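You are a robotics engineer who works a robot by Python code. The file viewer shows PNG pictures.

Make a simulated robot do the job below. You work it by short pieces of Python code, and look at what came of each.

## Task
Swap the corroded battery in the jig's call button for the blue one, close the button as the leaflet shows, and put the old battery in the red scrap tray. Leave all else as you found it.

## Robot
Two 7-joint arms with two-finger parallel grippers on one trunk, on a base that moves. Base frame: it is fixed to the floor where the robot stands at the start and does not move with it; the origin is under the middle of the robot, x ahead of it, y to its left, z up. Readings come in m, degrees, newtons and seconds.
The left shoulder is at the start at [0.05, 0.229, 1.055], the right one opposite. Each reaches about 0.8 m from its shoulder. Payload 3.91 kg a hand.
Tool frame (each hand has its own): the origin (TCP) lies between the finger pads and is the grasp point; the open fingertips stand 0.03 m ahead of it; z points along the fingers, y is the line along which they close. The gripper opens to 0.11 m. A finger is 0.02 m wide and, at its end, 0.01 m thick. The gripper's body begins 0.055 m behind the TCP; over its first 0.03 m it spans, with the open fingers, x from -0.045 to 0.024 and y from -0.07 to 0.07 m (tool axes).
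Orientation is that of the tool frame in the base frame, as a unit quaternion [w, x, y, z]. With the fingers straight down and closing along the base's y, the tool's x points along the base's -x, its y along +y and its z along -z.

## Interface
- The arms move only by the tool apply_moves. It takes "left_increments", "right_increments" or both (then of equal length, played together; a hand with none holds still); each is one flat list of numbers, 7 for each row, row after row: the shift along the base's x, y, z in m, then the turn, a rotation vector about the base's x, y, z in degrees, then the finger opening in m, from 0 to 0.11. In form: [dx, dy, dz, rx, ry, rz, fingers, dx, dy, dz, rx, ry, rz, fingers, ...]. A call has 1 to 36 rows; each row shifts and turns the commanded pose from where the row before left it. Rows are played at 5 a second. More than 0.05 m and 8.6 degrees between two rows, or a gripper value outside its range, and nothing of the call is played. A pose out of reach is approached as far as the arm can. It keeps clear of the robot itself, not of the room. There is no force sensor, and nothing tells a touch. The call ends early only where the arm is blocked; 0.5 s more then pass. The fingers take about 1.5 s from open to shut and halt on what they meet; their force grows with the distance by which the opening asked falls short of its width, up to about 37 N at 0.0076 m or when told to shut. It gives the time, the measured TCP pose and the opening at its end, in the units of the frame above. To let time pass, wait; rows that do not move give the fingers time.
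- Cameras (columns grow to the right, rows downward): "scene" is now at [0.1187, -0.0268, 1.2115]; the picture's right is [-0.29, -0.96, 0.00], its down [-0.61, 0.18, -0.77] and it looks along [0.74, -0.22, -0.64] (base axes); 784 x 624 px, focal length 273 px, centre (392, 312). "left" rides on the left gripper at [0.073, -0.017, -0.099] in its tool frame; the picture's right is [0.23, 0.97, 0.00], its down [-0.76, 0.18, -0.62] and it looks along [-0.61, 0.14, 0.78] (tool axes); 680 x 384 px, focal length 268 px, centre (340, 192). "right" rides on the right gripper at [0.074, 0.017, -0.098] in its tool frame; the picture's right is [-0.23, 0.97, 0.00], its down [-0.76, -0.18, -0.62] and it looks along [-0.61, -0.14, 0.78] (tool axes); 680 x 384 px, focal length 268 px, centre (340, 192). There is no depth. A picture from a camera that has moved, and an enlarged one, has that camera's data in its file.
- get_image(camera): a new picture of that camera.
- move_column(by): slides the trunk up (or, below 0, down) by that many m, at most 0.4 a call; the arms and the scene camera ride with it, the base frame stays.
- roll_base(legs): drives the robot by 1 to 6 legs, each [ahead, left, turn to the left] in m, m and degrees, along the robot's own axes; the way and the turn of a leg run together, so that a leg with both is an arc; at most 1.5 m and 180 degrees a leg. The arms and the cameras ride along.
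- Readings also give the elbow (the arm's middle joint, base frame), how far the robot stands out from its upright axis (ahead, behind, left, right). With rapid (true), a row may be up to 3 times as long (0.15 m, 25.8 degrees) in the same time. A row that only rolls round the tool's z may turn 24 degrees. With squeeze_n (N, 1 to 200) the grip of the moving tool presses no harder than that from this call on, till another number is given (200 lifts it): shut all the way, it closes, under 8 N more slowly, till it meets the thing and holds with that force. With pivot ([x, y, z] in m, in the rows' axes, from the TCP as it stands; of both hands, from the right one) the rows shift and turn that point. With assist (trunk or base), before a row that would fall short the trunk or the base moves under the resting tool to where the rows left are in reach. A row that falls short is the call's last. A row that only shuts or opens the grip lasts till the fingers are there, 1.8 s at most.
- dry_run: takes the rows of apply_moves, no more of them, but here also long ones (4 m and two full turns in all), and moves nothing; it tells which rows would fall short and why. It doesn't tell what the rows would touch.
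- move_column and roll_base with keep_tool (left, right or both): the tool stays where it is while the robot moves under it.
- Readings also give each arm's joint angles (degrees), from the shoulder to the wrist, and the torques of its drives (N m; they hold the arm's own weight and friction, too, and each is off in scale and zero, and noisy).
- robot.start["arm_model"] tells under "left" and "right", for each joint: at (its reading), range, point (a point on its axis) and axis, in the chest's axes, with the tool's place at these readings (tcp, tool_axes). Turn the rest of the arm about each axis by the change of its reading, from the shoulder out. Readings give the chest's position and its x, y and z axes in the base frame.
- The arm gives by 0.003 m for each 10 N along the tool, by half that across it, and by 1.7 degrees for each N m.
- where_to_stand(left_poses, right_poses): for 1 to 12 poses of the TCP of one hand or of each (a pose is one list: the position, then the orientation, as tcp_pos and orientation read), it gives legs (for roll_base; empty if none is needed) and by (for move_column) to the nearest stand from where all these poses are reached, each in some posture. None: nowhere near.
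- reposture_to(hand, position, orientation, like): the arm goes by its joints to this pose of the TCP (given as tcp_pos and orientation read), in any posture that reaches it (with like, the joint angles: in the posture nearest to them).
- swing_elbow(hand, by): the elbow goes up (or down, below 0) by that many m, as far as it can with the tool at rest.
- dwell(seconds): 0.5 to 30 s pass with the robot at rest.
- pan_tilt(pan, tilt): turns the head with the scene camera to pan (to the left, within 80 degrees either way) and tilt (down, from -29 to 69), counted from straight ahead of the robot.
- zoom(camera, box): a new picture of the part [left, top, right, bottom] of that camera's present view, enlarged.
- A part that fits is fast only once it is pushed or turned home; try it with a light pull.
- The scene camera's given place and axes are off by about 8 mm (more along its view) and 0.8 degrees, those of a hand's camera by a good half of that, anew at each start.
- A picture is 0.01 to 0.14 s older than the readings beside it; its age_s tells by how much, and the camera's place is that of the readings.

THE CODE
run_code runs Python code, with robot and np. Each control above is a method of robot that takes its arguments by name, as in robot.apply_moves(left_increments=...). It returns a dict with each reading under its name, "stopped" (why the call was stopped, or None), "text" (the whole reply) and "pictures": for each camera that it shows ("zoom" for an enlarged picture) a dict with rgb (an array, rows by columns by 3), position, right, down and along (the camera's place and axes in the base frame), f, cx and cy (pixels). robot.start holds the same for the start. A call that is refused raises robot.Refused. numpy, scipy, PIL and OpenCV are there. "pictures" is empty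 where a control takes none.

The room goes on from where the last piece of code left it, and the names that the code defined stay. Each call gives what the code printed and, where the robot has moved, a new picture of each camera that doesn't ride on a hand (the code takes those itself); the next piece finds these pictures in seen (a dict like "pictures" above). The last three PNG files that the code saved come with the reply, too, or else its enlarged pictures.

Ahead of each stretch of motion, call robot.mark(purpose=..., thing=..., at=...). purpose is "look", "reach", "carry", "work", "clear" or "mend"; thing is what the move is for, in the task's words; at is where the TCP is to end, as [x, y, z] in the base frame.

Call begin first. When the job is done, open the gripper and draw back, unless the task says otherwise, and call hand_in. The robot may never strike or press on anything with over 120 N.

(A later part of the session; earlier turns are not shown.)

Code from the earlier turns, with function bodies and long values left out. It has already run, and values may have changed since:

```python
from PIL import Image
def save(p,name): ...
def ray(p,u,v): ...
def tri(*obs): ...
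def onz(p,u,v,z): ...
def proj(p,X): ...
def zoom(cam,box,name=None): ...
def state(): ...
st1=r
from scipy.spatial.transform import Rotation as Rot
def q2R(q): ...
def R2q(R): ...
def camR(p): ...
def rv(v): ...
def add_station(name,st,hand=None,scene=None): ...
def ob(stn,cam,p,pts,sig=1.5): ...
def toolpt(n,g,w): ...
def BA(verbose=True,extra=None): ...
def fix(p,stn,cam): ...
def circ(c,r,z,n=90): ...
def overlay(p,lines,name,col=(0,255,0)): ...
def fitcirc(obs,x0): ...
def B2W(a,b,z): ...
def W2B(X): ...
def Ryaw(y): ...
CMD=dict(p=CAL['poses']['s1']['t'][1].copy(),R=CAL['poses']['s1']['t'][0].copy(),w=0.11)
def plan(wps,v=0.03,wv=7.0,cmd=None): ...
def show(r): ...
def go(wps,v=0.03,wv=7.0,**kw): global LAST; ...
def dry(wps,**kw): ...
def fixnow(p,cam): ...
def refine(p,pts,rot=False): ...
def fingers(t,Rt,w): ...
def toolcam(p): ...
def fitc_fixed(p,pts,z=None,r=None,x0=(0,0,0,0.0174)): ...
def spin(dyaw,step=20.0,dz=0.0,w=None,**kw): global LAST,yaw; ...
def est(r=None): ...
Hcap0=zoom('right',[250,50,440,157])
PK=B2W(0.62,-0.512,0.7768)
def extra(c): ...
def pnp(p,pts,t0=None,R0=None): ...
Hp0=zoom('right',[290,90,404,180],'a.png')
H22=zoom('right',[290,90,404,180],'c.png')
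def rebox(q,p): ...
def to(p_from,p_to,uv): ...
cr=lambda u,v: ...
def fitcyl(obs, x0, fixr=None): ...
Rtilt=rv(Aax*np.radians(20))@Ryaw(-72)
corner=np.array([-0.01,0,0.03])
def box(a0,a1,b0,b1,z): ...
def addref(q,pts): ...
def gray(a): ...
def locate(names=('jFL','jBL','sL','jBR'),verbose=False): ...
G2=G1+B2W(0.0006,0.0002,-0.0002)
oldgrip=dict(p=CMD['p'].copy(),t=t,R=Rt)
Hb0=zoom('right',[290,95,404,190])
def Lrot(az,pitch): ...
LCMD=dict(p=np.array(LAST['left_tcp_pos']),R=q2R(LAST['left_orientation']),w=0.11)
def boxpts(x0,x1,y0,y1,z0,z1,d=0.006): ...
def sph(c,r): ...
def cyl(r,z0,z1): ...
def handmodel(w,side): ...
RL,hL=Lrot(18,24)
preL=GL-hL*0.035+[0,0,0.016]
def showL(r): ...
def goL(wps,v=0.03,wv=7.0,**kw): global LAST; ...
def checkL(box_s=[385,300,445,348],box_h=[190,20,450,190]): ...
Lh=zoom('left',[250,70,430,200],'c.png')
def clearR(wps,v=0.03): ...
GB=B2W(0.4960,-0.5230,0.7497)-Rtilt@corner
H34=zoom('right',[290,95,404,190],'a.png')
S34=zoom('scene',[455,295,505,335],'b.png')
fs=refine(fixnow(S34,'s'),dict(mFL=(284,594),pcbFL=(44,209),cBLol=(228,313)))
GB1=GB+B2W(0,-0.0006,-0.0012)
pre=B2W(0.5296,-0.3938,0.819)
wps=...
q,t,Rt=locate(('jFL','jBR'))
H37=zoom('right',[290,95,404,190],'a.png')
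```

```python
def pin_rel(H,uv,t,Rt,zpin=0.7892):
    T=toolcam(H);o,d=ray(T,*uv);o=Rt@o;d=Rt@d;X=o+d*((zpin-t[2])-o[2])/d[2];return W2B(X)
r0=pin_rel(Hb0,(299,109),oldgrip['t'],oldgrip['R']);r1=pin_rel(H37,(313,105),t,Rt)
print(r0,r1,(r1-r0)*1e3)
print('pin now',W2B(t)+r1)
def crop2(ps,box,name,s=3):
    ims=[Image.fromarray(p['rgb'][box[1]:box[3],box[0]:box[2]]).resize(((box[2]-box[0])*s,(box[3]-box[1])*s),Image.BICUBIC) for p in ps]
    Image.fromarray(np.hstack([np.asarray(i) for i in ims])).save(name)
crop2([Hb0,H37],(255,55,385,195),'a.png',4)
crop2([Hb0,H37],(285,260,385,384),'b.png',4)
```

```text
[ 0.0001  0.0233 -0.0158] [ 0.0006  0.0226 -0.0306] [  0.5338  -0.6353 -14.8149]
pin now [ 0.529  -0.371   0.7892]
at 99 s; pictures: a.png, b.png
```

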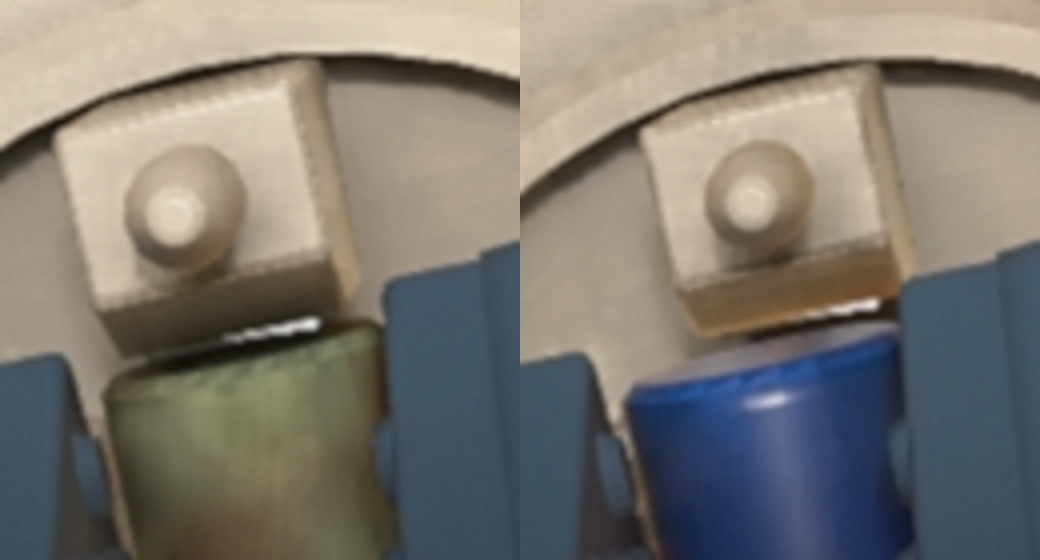

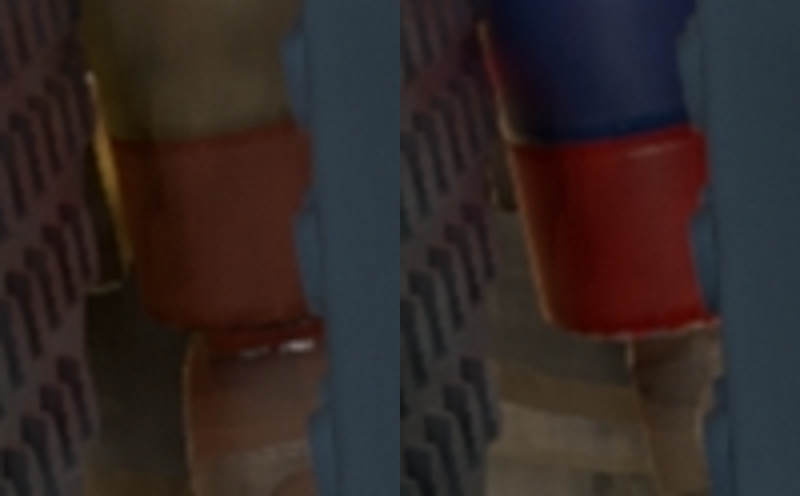

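```python
p1=CMD['p']+B2W(0.0005,-0.0003,0);p1[2]=0.8100
robot.mark(purpose='carry',thing='blue battery',at=[p1[0],p1[1],0.805])
r=go([(p1,None,None,0.002)]);showL(r)
q,t,Rt=locate(('jFL','jBR'))
H38=zoom('right',[290,95,404,190]);S38=zoom('scene',[404,306,446,340],'b.png');L38=zoom('left',[285,85,395,195],'c.png')
crop2([Hb0,H38],(255,55,385,384),'a.png',3)
```

```text
t 100.9 stopped None tcp [0.6245, -0.2123, 0.8096] err mm [-1.4 -1.3 -0.4] rot err [0.04 0.04 0.1 ] w 0.009
  q [48.4, 65.1, -47.2, 92.4, -87.4, 87.2, -68.5] tau [9.51, 6.31, 7.44, 1.98, 0.29, -0.13, 0.13] elbowB [ 0.245 -0.55   0.972] chest [0.0809, -0.024, 1.0556]
L t 100.9 stopped None tcpB [ 0.5234 -0.3706  0.7822] err mm [ 0.1 -0.7  1.7] rot [-0.04  0.03 -0.08] w 0.0574
  q [54.0, -17.9, -79.9, 55.1, -124.9, 20.8, -5.4] tau [10.02, -4.05, 4.57, 2.37, 0.09, -0.52, 0.05] elbowB [0.354 0.071 0.891]
used ['jFL', 'jBR']
pnp tool B [ 0.529  -0.3938  0.8105] rot [-0.08  0.05 -0.1 ] res 0.4
at 101 s; pictures: scene, b.png, c.png, a.png
```

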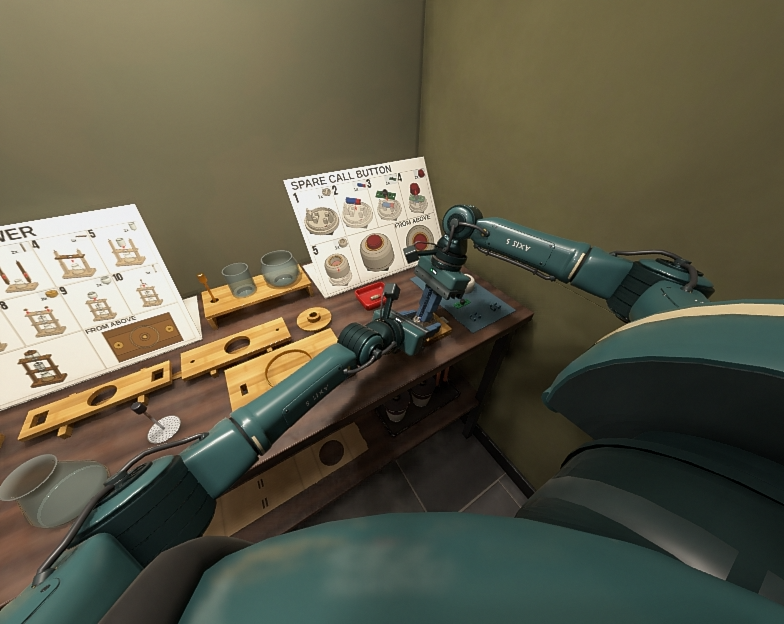

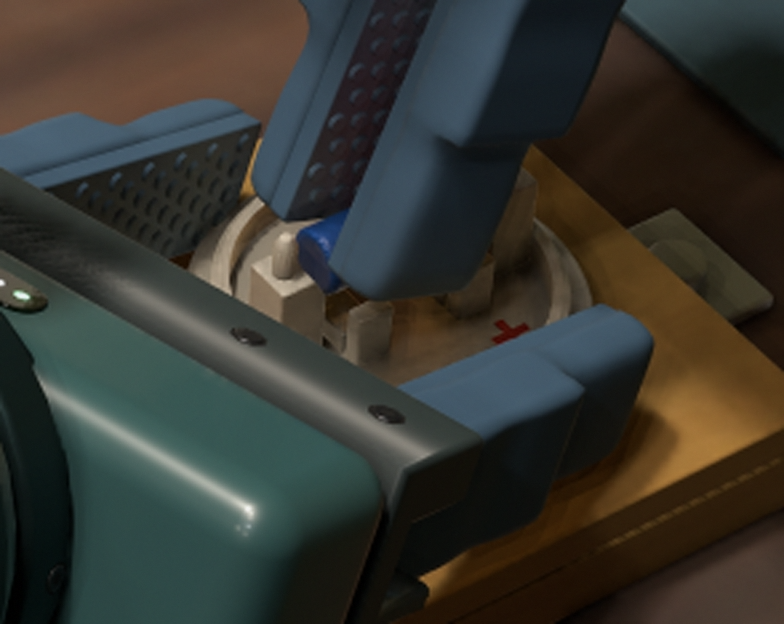

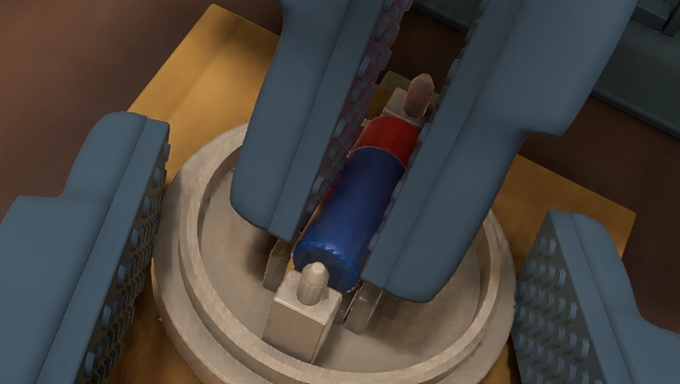

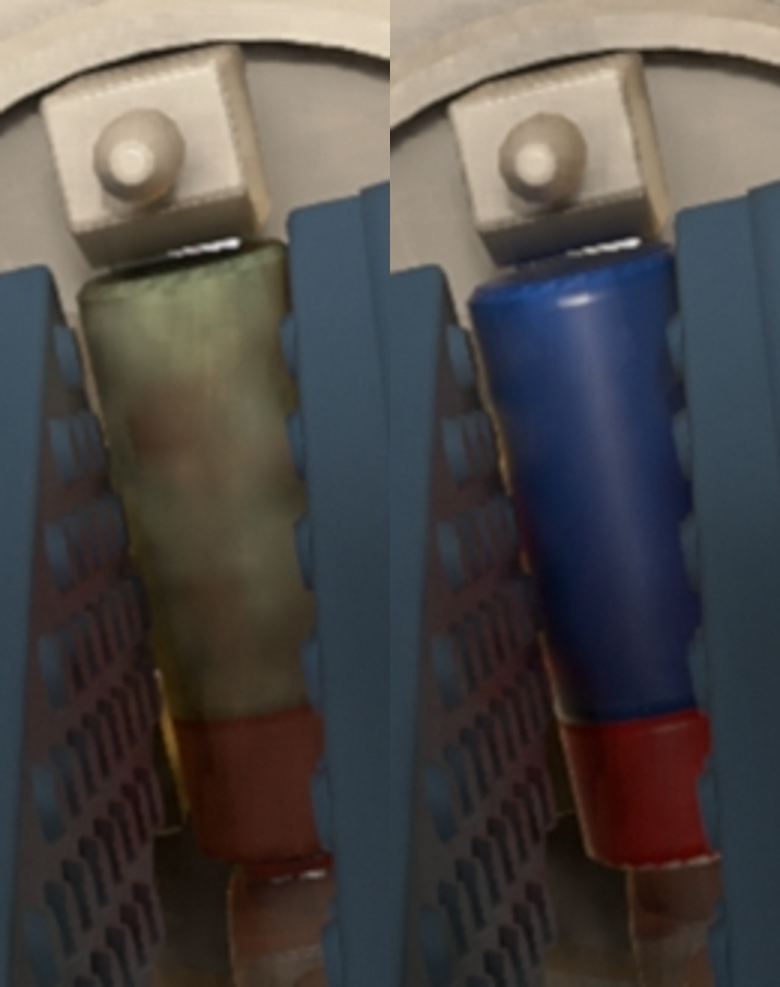

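```python
p2=p1+B2W(0,-0.0002,0);p2[2]=0.8015
robot.mark(purpose='work',thing='blue battery',at=[p2[0],p2[1],0.805])
r=go([(p2,None,None,0.0011)]);showL(r)
q,t,Rt=locate(('jFL','jBR'))
H39=zoom('right',[290,95,404,190]);S39=zoom('scene',[404,306,446,340],'b.png');L39=zoom('left',[250,70,430,200])
crop2([Hb0,H39],(255,55,385,384),'a.png',3)
crop2([Lh,L39],(260,90,440,370),'c.png',3)
```

```text
t 102.7 stopped None tcp [0.6251, -0.2118, 0.8044] err mm [-0.9 -0.6  2.9] rot err [ 0.05 -0.11 -0.02] w 0.009
  q [47.8, 65.1, -47.3, 92.1, -87.6, 86.3, -69.0] tau [7.8, 4.75, 5.32, 1.18, -0.01, -0.03, 0.03] elbowB [ 0.243 -0.547  0.97 ] chest [0.0806, -0.0239, 1.0556]
L t 102.7 stopped None tcpB [ 0.5233 -0.3705  0.7822] err mm [ 0.  -0.6  1.7] rot [-0.04  0.03 -0.08] w 0.0574
  q [54.0, -17.9, -79.9, 55.0, -124.9, 20.8, -5.4] tau [9.97, -4.5, 4.52, 3.14, 0.0, -0.6, 0.1] elbowB [0.354 0.071 0.891]
used ['jFL', 'jBR']
pnp tool B [ 0.5289 -0.3941  0.805 ] rot [ 0.09 -0.18 -0.11] res 0.4
at 103 s; pictures: scene, b.png, a.png, c.png
```

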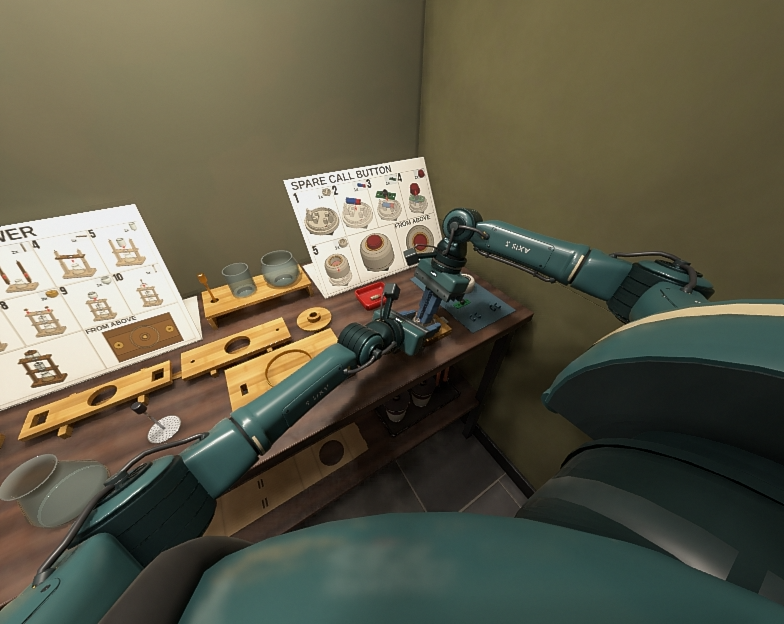

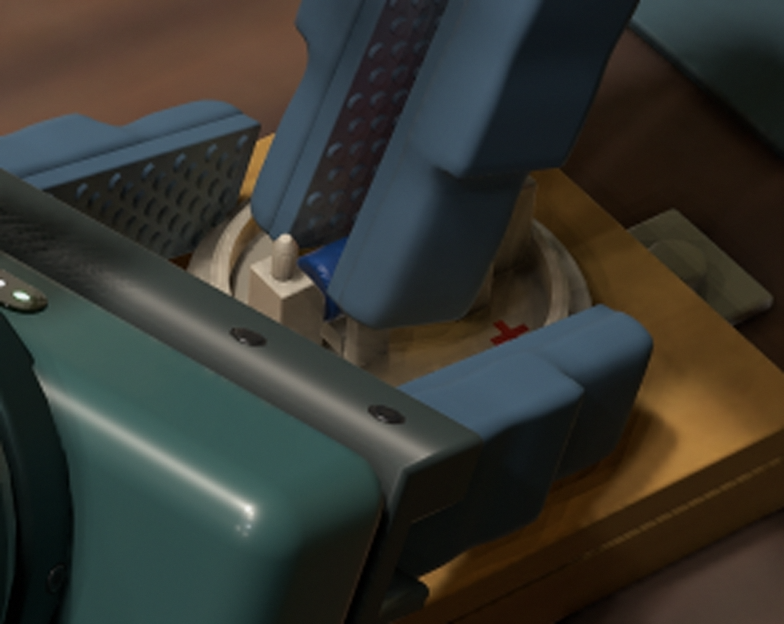

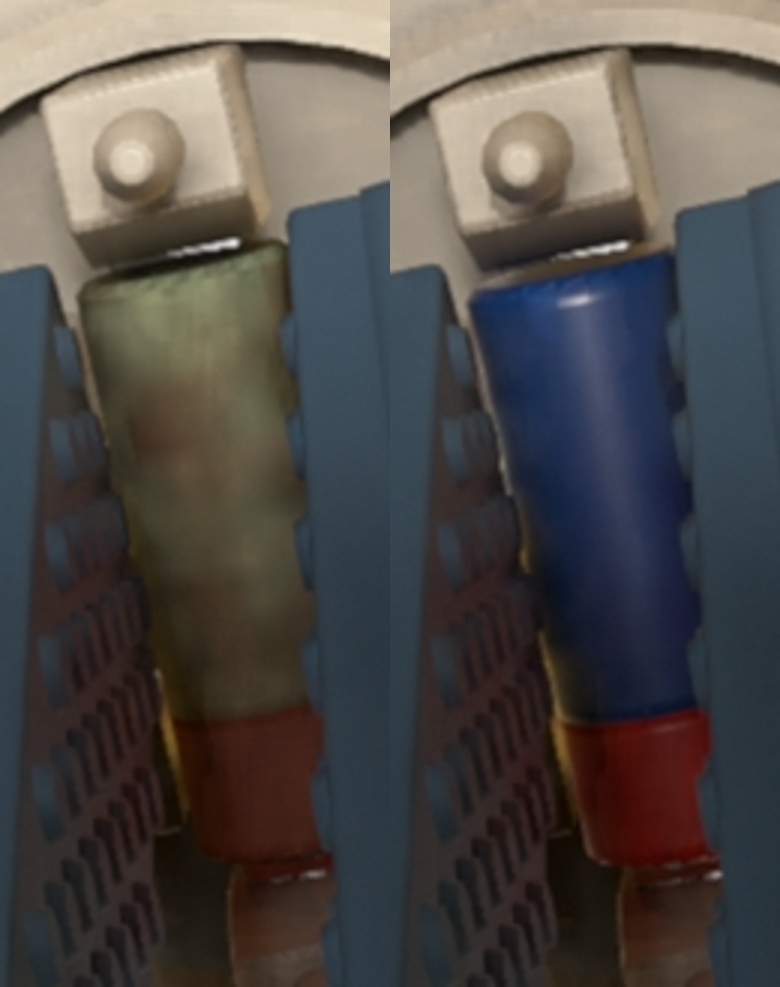

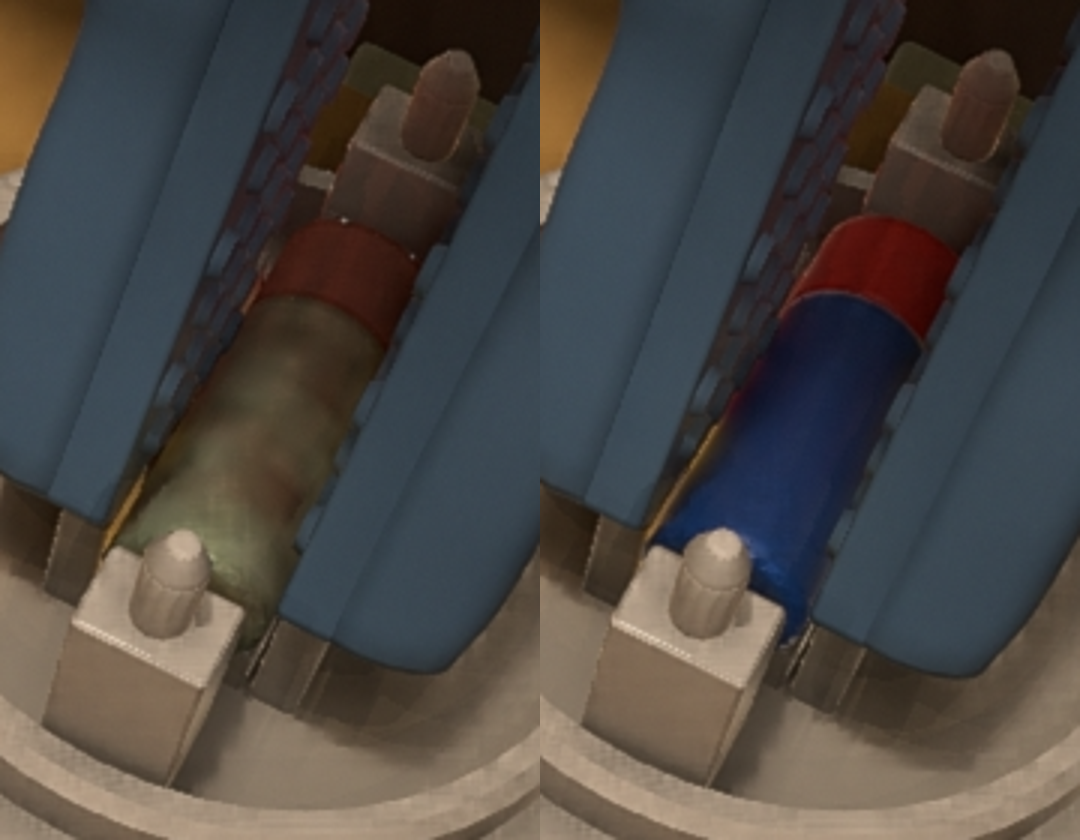

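```python
p3=p2.copy();p3[2]=0.7995
r=go([(p3,None,None,0.001)])
L40=zoom('left',[250,70,430,200]);crop2([Lh,L40],(260,90,440,370),'c.png',3)
p4=p2.copy();p4[2]=0.8040
r=go([(p4,None,None,0.0025)])
R0L=q2R(st1['left_orientation'])
backL=B2W(0.445,-0.13,0.945)
wpsL=[(None,None,0.072),(preL,None,0.076,0.015),(B2W(0.47,-0.235,0.875),Rot.from_matrix([R0L,RL]).mean(weights=[0.22,0.78]).as_matrix(),None),(backL,Rot.from_matrix([R0L,RL]).mean(weights=[0.5,0.5]).as_matrix(),None)]
rows,c=plan(wpsL,0.04,8,cmd=LCMD);txt=robot.dry_run(left_increments=[float(x) for row in rows for x in row])['text'];print(txt)
if 'every row' in txt:
    robot.mark(purpose='clear',thing='base of the call button',at=list(backL))
    r=goL(wpsL,0.04,8)
    S40=zoom('scene',[404,306,446,340],'a.png')
    robot.mark(purpose='work',thing='blue battery',at=list(p4+[0,0,0.0035]))
    r=go([(p4+[0,0,0.0035],None,None,0.0018)])
    S41=zoom('scene',[404,306,446,340],'b.png')
```

```text
t 103.3 stopped None tcp [0.625, -0.2112, 0.8031] err mm [-1.  -0.   3.6] rot err [ 0.05 -0.11 -0.02] w 0.009
  q [47.7, 65.0, -47.3, 92.0, -87.7, 86.2, -69.1] tau [7.25, 4.73, 4.78, 0.91, -0.13, -0.16, 0.0] elbowB [ 0.243 -0.547  0.97 ] chest [0.0811, -0.0244, 1.0553]
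t 103.9 stopped None tcp [0.6251, -0.2111, 0.8032] err mm [-0.9  0.1 -0.8] rot err [ 0.1   0.16 -0.04] w 0.009
  q [47.8, 65.0, -47.4, 92.0, -87.6, 86.4, -69.0] tau [9.8, 5.5, 7.22, 2.07, 0.24, 0.13, 0.12] elbowB [ 0.243 -0.549  0.971] chest [0.0816, -0.0245, 1.0552]
every row is in reach
L t 107.6 stopped None tcpB [ 0.4445 -0.1287  0.9454] err mm [-0.9  1.   0.4] rot [ 0.21 -0.08 -0.02] w 0.0757
  q [84.0, 19.0, -75.4, 104.3, -81.0, 68.7, -48.2] tau [11.2, 1.78, 6.75, 0.04, 0.12, -0.55, 0.06] elbowB [0.412 0.269 1.03 ]
t 107.6 stopped None tcp [0.6251, -0.2112, 0.8032] err mm [-0.9 -0.  -0.8] rot err [ 0.03  0.06 -0.05] w 0.009
  q [47.9, 65.0, -47.2, 92.1, -87.7, 86.7, -68.9] tau [9.67, 6.01, 7.33, 2.11, 0.34, 0.02, 0.14] elbowB [ 0.243 -0.549  0.967] chest [0.0804, -0.0238, 1.0533]
t 108.1 stopped None tcp [0.6246, -0.2118, 0.8085] err mm [-1.4 -0.6  1. ] rot err [ 0.03  0.06 -0.05] w 0.009
  q [48.2, 65.2, -47.0, 92.4, -87.5, 87.1, -68.6] tau [10.03, 5.38, 7.76, 1.49, 0.38, 0.01, 0.05] elbowB [ 0.246 -0.549  0.966] chest [0.0804, -0.0238, 1.0532]
at 108 s; pictures: scene, c.png, a.png, b.png
```

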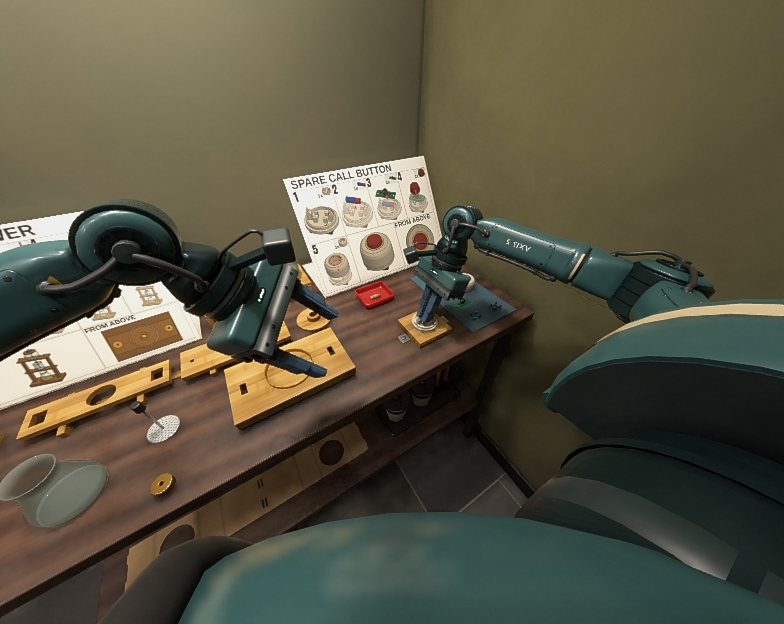

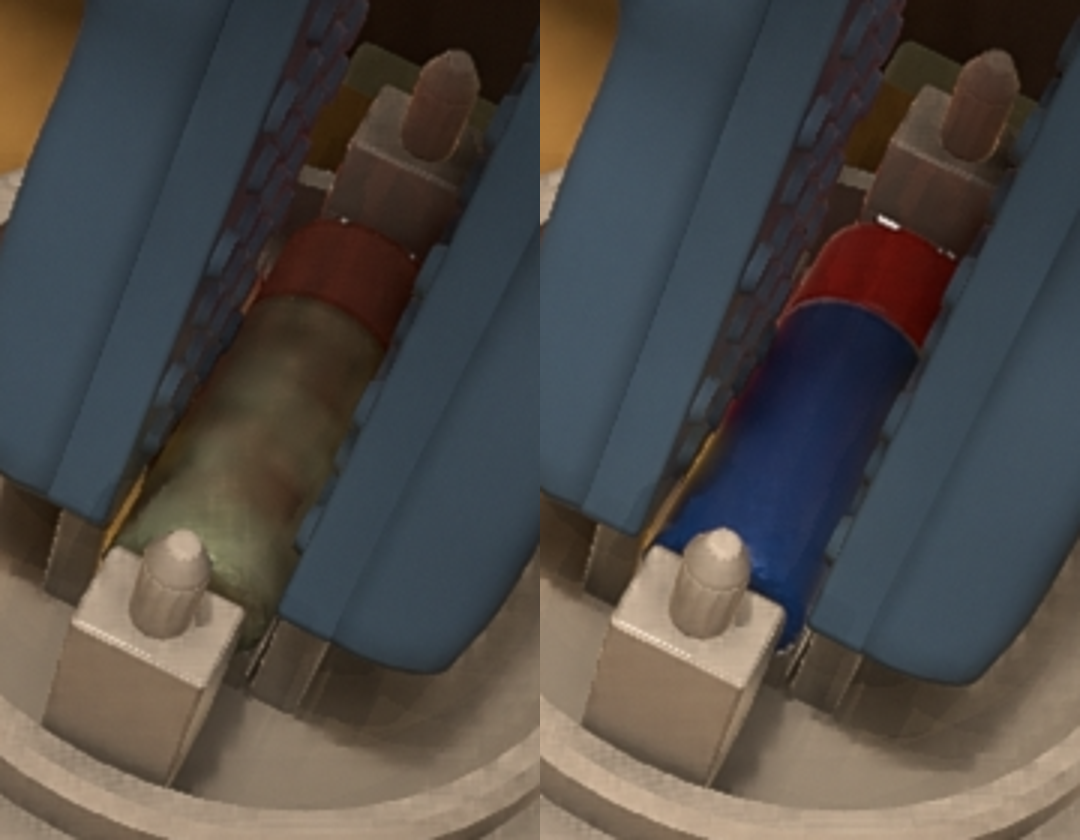

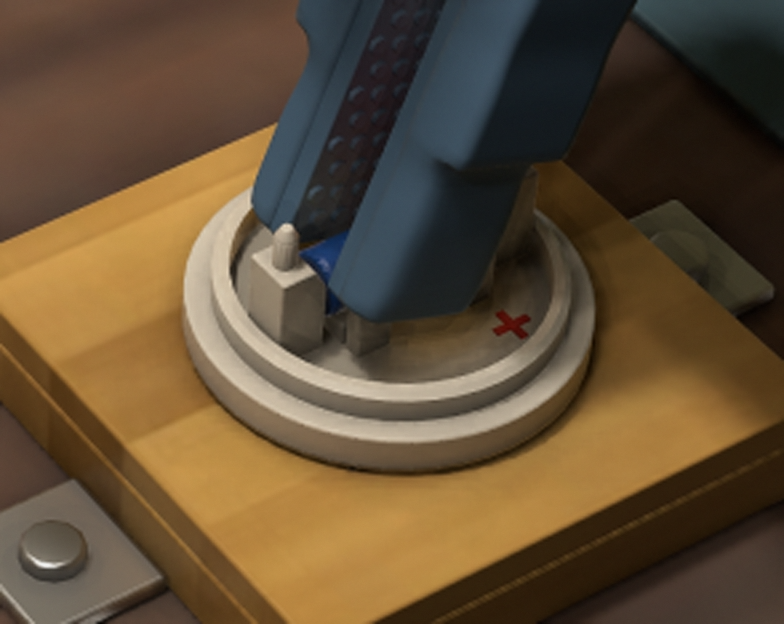

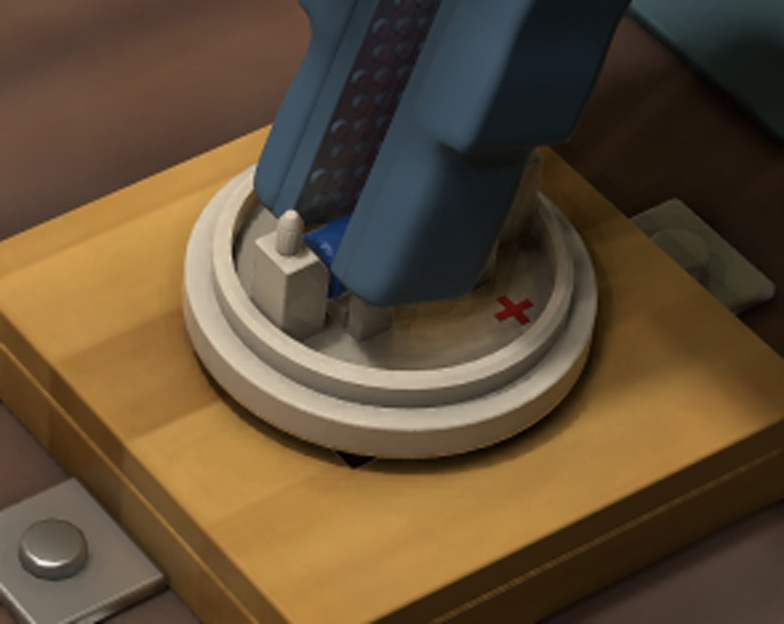

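```python
robot.mark(purpose='clear',thing='blue battery',at=list(p4+[0,0,0.025]))
r=go([(p4+[0,0,-0.0005],None,None,0.002),(None,None,0.018)])
Hnew=zoom('right',[290,95,404,190],'c.png')
Rv=Ryaw(-72)
PPg=B2W(0.5526,-0.5305,0.7762)
robot.mark(purpose='reach',thing='circuit board',at=list(PPg))
r=go([(p4+B2W(0,-0.003,0.012),None,None,0.007),(p4+B2W(0.001,-0.008,0.028),None,0.022),(B2W(0.541,-0.465,0.835),Rot.from_matrix([Rtilt,Rv]).mean().as_matrix(),0.026),(B2W(0.552,-0.525,0.808),Rv,None),(PPg+[0,0,0.012],None,None,0.012),(PPg,None,0.024,0.004)],v=0.035)
est()
H42=zoom('right',[290,90,404,180],'a.png')
S42=zoom('scene',[404,306,446,340],'b.png')
```

```text
t 109.0 stopped None tcp [0.6252, -0.2111, 0.8041] err mm [-0.8  0.1  0.6] rot err [ 0.02  0.08 -0.15] w 0.0177
  q [47.9, 65.1, -47.1, 92.2, -87.6, 86.7, -68.8] tau [9.32, 5.71, 7.64, 1.94, 0.29, -0.04, 0.08] elbowB [ 0.241 -0.55   0.968] chest [0.0805, -0.0238, 1.0532]
t 112.1 stopped None tcp [0.6892, -0.3333, 0.7758] err mm [-0.3  0.5 -0.4] rot err [ 0.07  0.09 -0.02] w 0.0243
  q [52.8, 64.5, -52.1, 75.5, -105.3, 89.5, -83.1] tau [10.59, 5.53, 7.15, 1.75, 0.0, 0.1, 0.12] elbowB [ 0.254 -0.548  0.974] chest [0.0805, -0.0238, 1.0532]
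est [ 0.6884 -0.3333  0.7762] B [ 0.5517 -0.5297  0.7762] rot [ 0.06  0.09 -0.19]
at 112 s; pictures: scene, c.png, a.png, b.png
```

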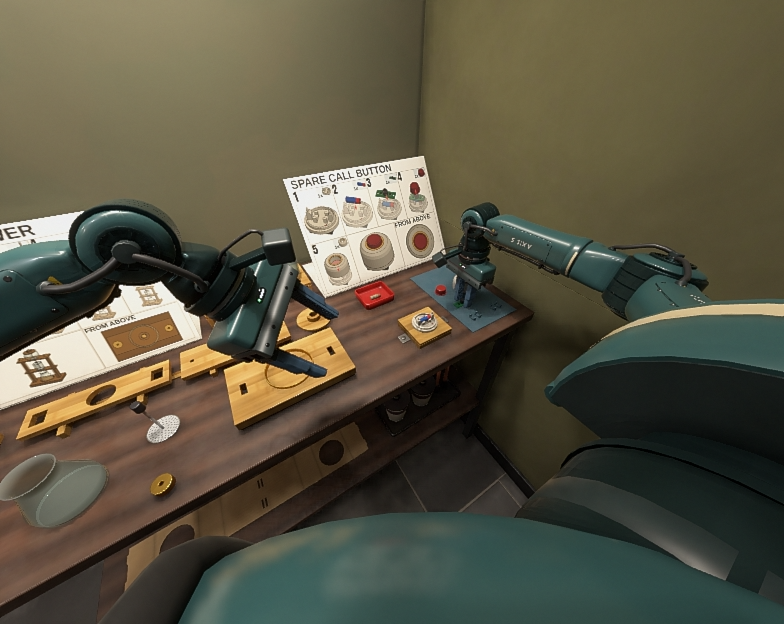

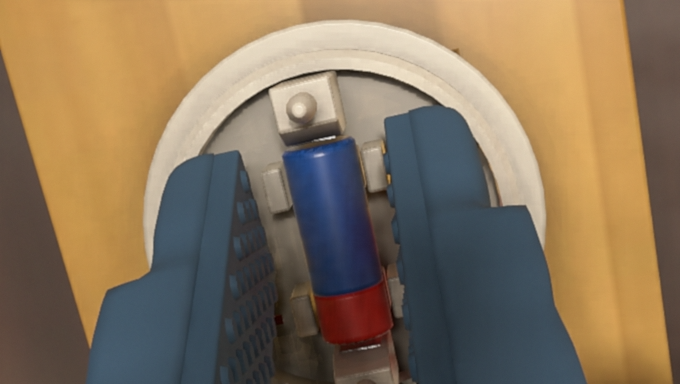

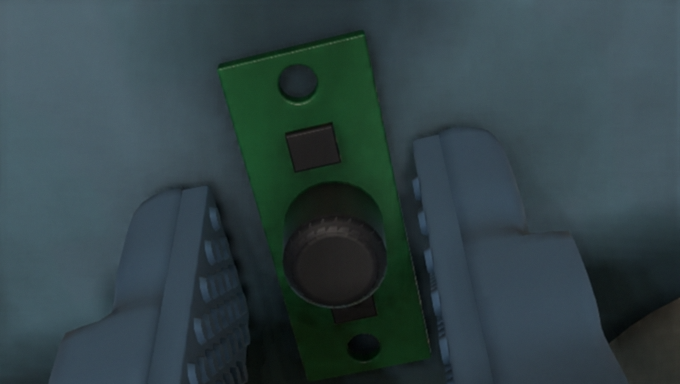

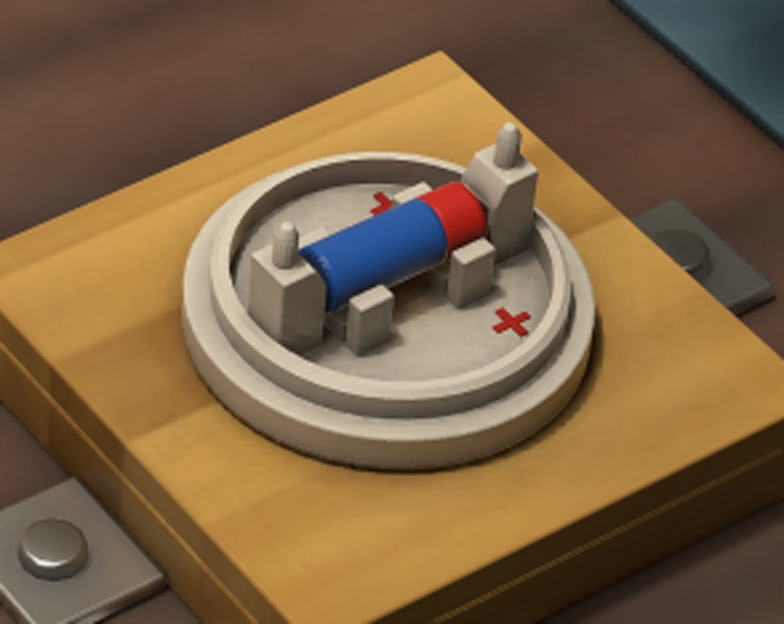

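```python
PPg1=PPg+B2W(0.001,0,0.0002)
r=go([(PPg1,None,0.019),(None,None,0.0)],squeeze_n=12)
H43=zoom('right',[290,90,404,180])
preP=B2W(0.5300,-0.3908,0.8245)
robot.mark(purpose='carry',thing='circuit board',at=[preP[0],preP[1],0.8152])
r=go([(PPg1+[0,0,0.012],None,None,0.006),(B2W(0.549,-0.51,0.825),None,None),(B2W(0.54,-0.455,0.842),None,None),(B2W(0.531,-0.397,0.839),None,None),(preP+[0,0,0.005],None,None,0.012),(preP,None,None,0.0025)],v=0.032)
q,t,Rt=locate()
H44=zoom('right',[290,90,404,180]);S44=zoom('scene',[400,302,450,342],'b.png')
crop2([H22,H44,Hp0],(195,5,400,384),'a.png',2)
```

```text
t 113.4 stopped None tcp [0.6896, -0.3331, 0.7763] err mm [-0.8  0.4 -0.1] rot err [ 0.07  0.09 -0.02] w 0.0121
  q [53.0, 64.3, -52.2, 75.3, -105.4, 89.7, -83.2] tau [10.28, 6.01, 7.15, 1.78, 0.07, 0.02, 0.1] elbowB [ 0.253 -0.547  0.976] chest [0.0805, -0.0238, 1.0531]
t 115.9 stopped None tcp [0.6255, -0.2084, 0.8234] err mm [ 0.7 -0.5 -1.1] rot err [ 0.07  0.09 -0.02] w 0.0121
  q [55.6, 60.6, -52.1, 99.4, -104.7, 99.4, -56.9] tau [9.97, 4.14, 7.4, 1.67, 0.05, -0.03, 0.04] elbowB [ 0.266 -0.535  0.97 ] chest [0.0805, -0.0238, 1.0532]
used ['jFL', 'jBL', 'sL', 'jBR']
pnp tool B [ 0.5292 -0.3903  0.8242] rot [ 0.    0.07 -0.13] res 2.1
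at 116 s; pictures: scene, b.png, a.png
```

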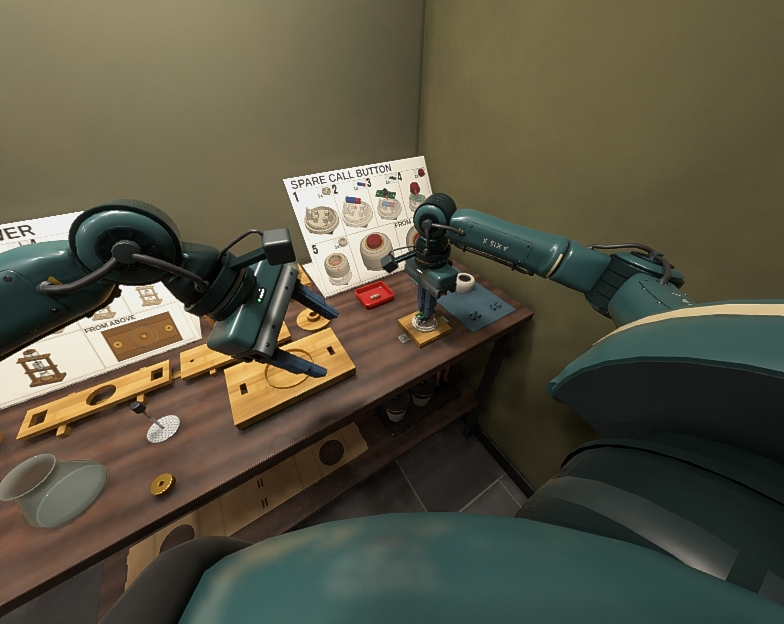

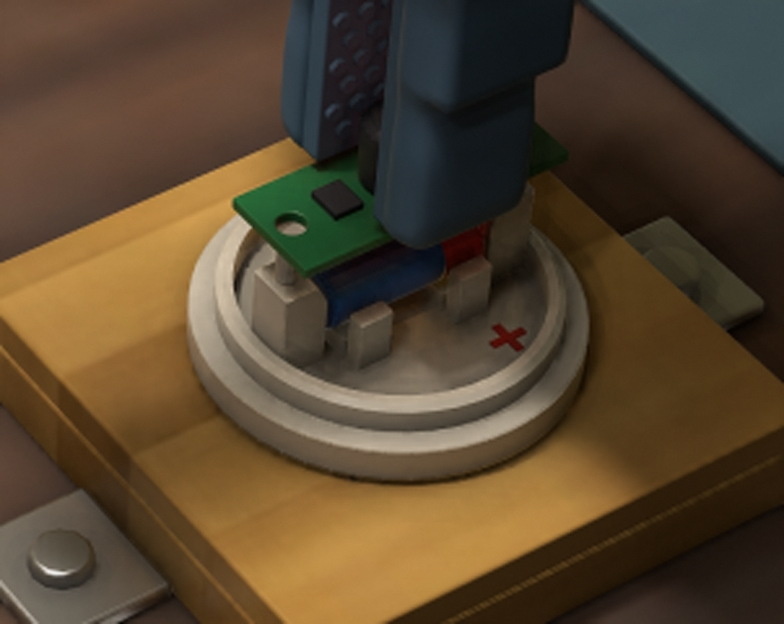

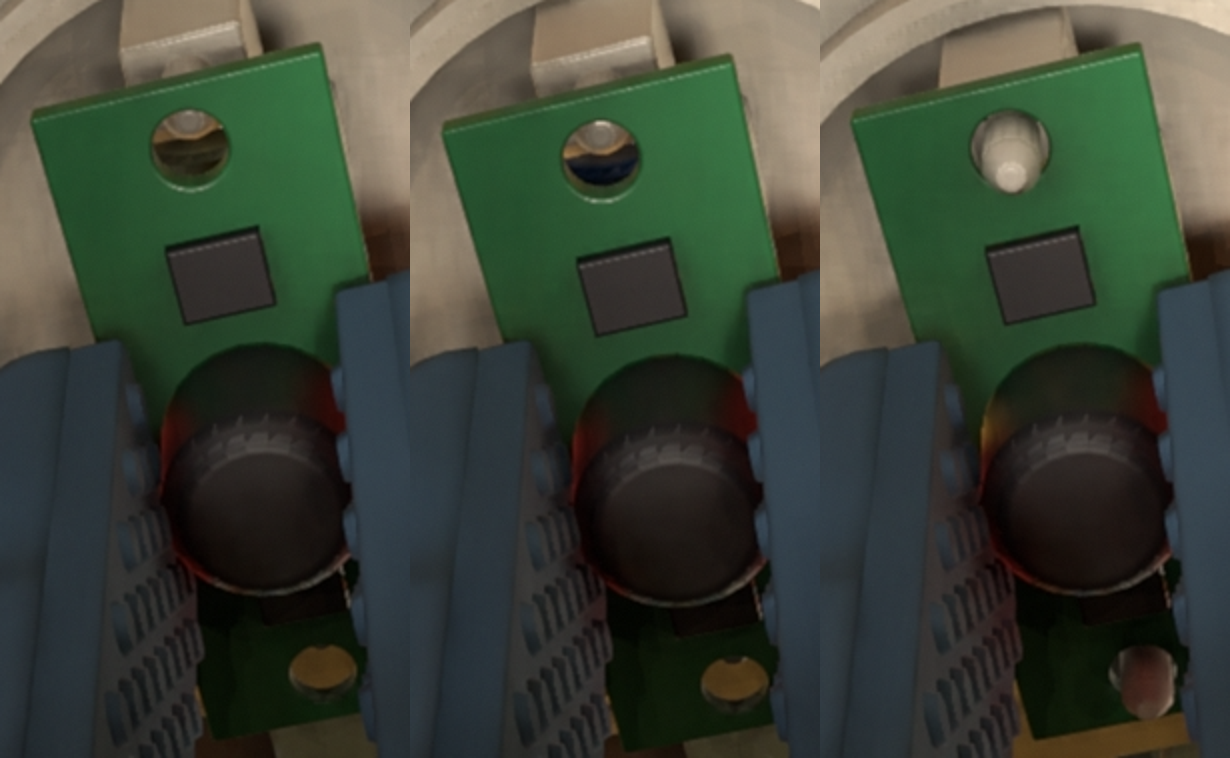

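```python
p1=CMD['p']+B2W(0.0001,0,-0.005)
r=go([(p1,None,None,0.00125)])
q,t,Rt=locate()
H45=zoom('right',[290,90,404,180]);S45=zoom('scene',[400,302,450,342],'b.png')
crop2([H45,Hp0],(195,5,400,384),'a.png',2)
```

```text
t 117.2 stopped None tcp [0.6238, -0.2079, 0.82] err mm [-1.1 -0.   0.5] rot err [ 0.23  0.12 -0.02] w 0.0121
  q [55.1, 60.7, -52.3, 99.5, -105.0, 98.7, -56.9] tau [9.72, 3.85, 7.04, 1.41, -0.04, -0.05, 0.0] elbowB [ 0.27  -0.536  0.967] chest [0.0805, -0.0238, 1.0531]
used ['jFL', 'jBL', 'sL', 'jBR']
pnp tool B [ 0.5287 -0.3898  0.8195] rot [ 0.06  0.05 -0.14] res 2.6
at 117 s; pictures: scene, b.png, a.png
```

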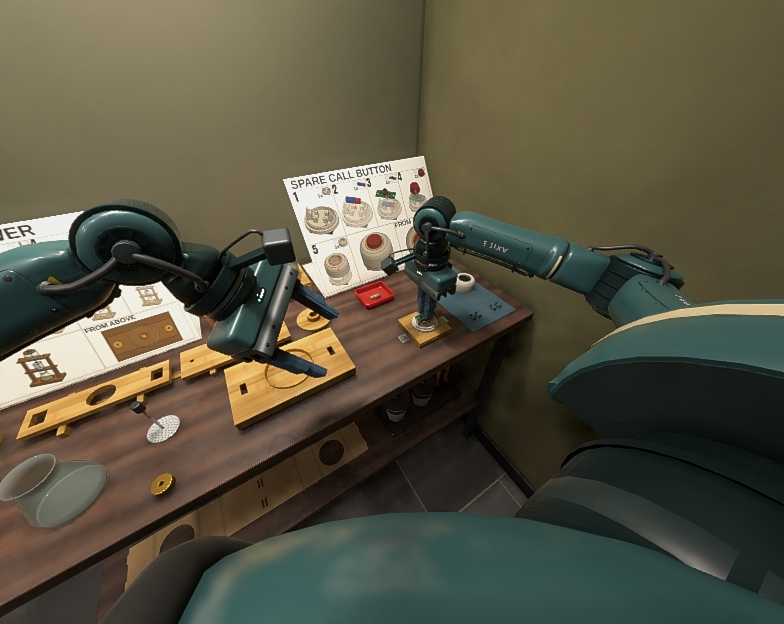

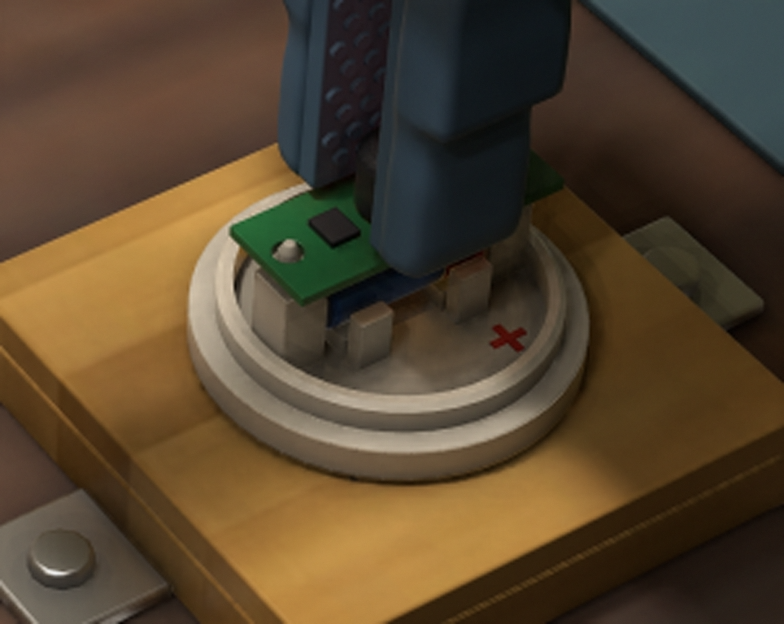

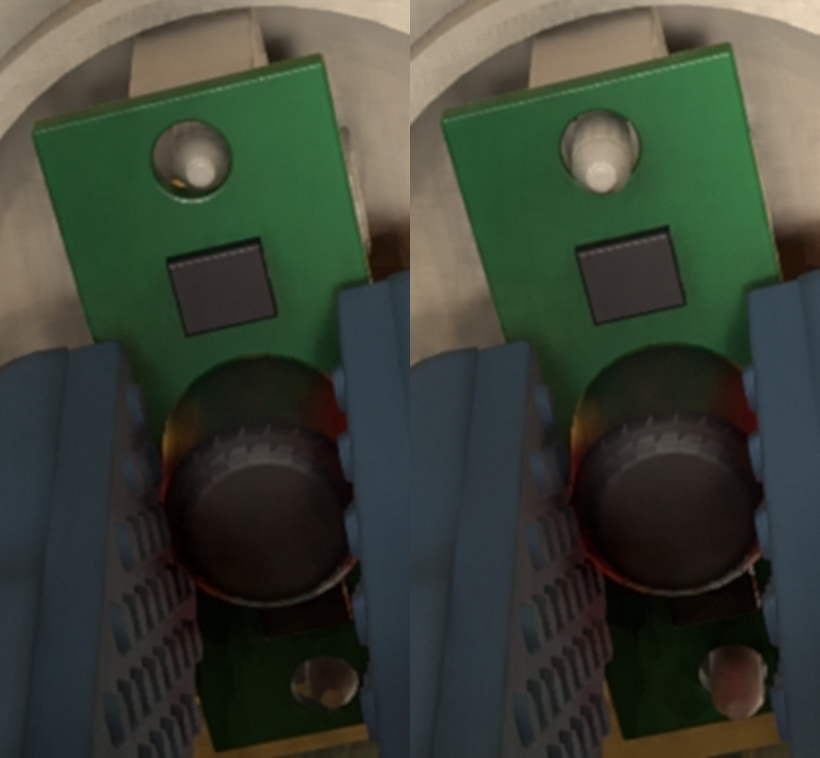

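```python
p2=p1+B2W(0.0004,-0.0003,0);p2[2]=0.8135
r=go([(p2,None,None,0.0015)])
q,t,Rt=locate()
H46=zoom('right',[290,90,404,180]);S46=zoom('scene',[400,302,450,342],'b.png')
crop2([H46,Hp0],(195,5,400,384),'a.png',2)
```

```text
t 118.3 stopped None tcp [0.6238, -0.2071, 0.8155] err mm [-1.6  0.9  2. ] rot err [ 0.16  0.03 -0.02] w 0.0121
  q [54.7, 60.6, -52.4, 99.3, -105.3, 98.2, -57.0] tau [8.3, 4.17, 6.06, 1.49, -0.01, -0.18, 0.03] elbowB [ 0.27  -0.538  0.969] chest [0.0802, -0.0238, 1.0532]
used ['jFL', 'jBL', 'sL', 'jBR']
pnp tool B [ 0.5289 -0.3899  0.8156] rot [-0.02  0.05 -0.08] res 3.0
at 118 s; pictures: scene, b.png, a.png
```

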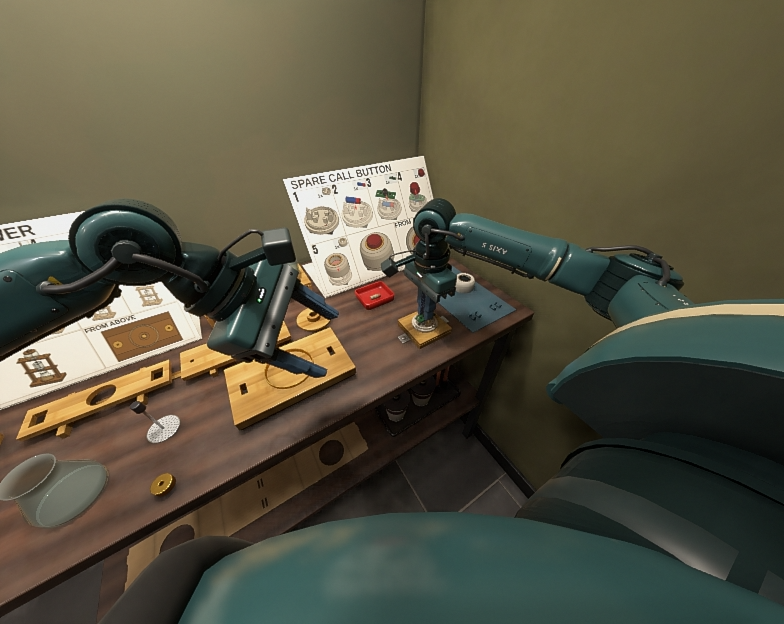

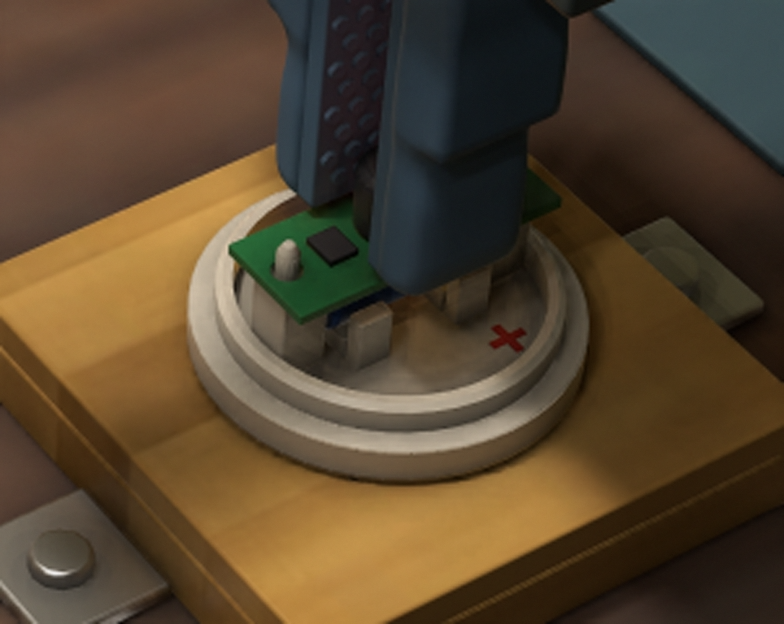

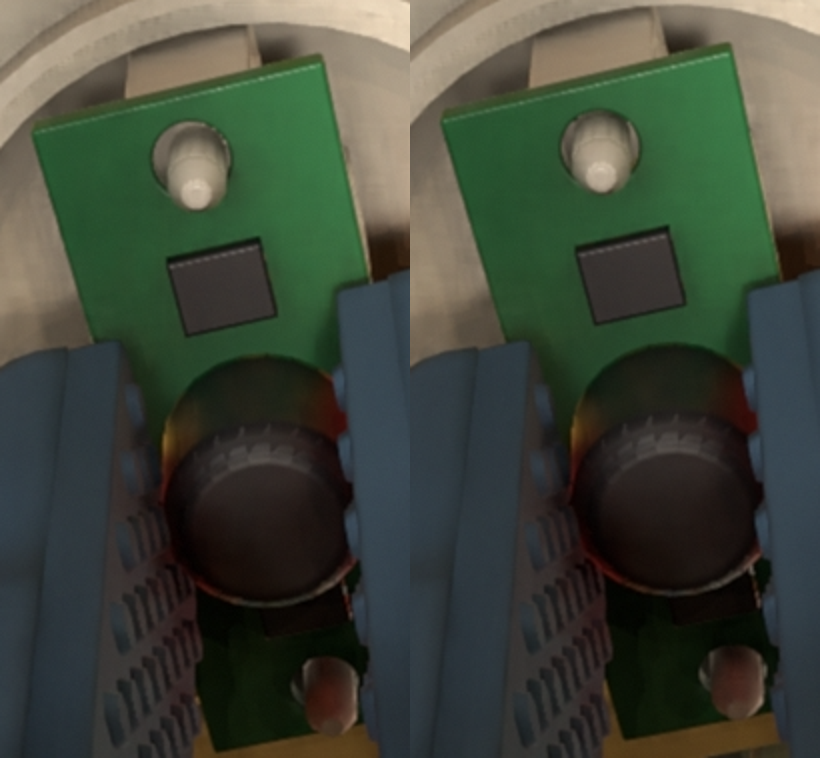

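```python
robot.mark(purpose='clear',thing='circuit board',at=[p2[0],p2[1],0.835])
r=go([(p2+[0,0,0.0015],None,0.026)])
Hpcb=zoom('right',[290,90,404,180]);qp,tp,Rp=locate()
robot.mark(purpose='reach',thing='red cap',at=list(PK))
r=go([(p2+[0,0,0.022],None,0.03,0.011),(B2W(0.57,-0.445,0.838),None,0.04),(B2W(0.615,-0.505,0.812),None,None),(PK+[0,0,0.015],None,None,0.012),(PK+B2W(0.0003,0.0003,0),None,0.038,0.005)],v=0.035)
est()
H47=zoom('right',[250,50,440,157]);S47=zoom('scene',[400,302,450,342],'b.png')
crop2([H47,Hcap0],(130,200,530,384),'a.png',2);save(Hpcb,'c.png')
```

```text
t 119.1 stopped None tcp [0.6258, -0.2081, 0.814] err mm [ 0.4 -0.1 -1. ] rot err [ 0.16  0.03 -0.02] w 0.0262
  q [54.7, 60.5, -52.5, 99.1, -105.4, 98.1, -57.1] tau [10.55, 3.93, 7.54, 1.79, 0.06, 0.02, 0.06] elbowB [ 0.269 -0.535  0.966] chest [0.0805, -0.0238, 1.0531]
used ['jFL', 'jBL', 'sL', 'jBR']
pnp tool B [ 0.5298 -0.3904  0.8148] rot [-0.03  0.04 -0.11] res 2.9
t 122.4 stopped None tcp [0.7471, -0.2948, 0.7761] err mm [-1.   0.2 -0.7] rot err [-0.21  0.29 -0.02] w 0.0392
  q [63.0, 49.9, -55.2, 55.9, -111.6, 91.5, -88.6] tau [12.63, 3.72, 5.92, 2.18, 0.06, 0.03, 0.07] elbowB [ 0.318 -0.5    0.968] chest [0.0805, -0.0238, 1.0532]
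est [ 0.7464 -0.2943  0.7766] B [ 0.6189 -0.5105  0.7766] rot [-0.34  0.19 -0.12]
at 122 s; pictures: scene, b.png, a.png, c.png
```

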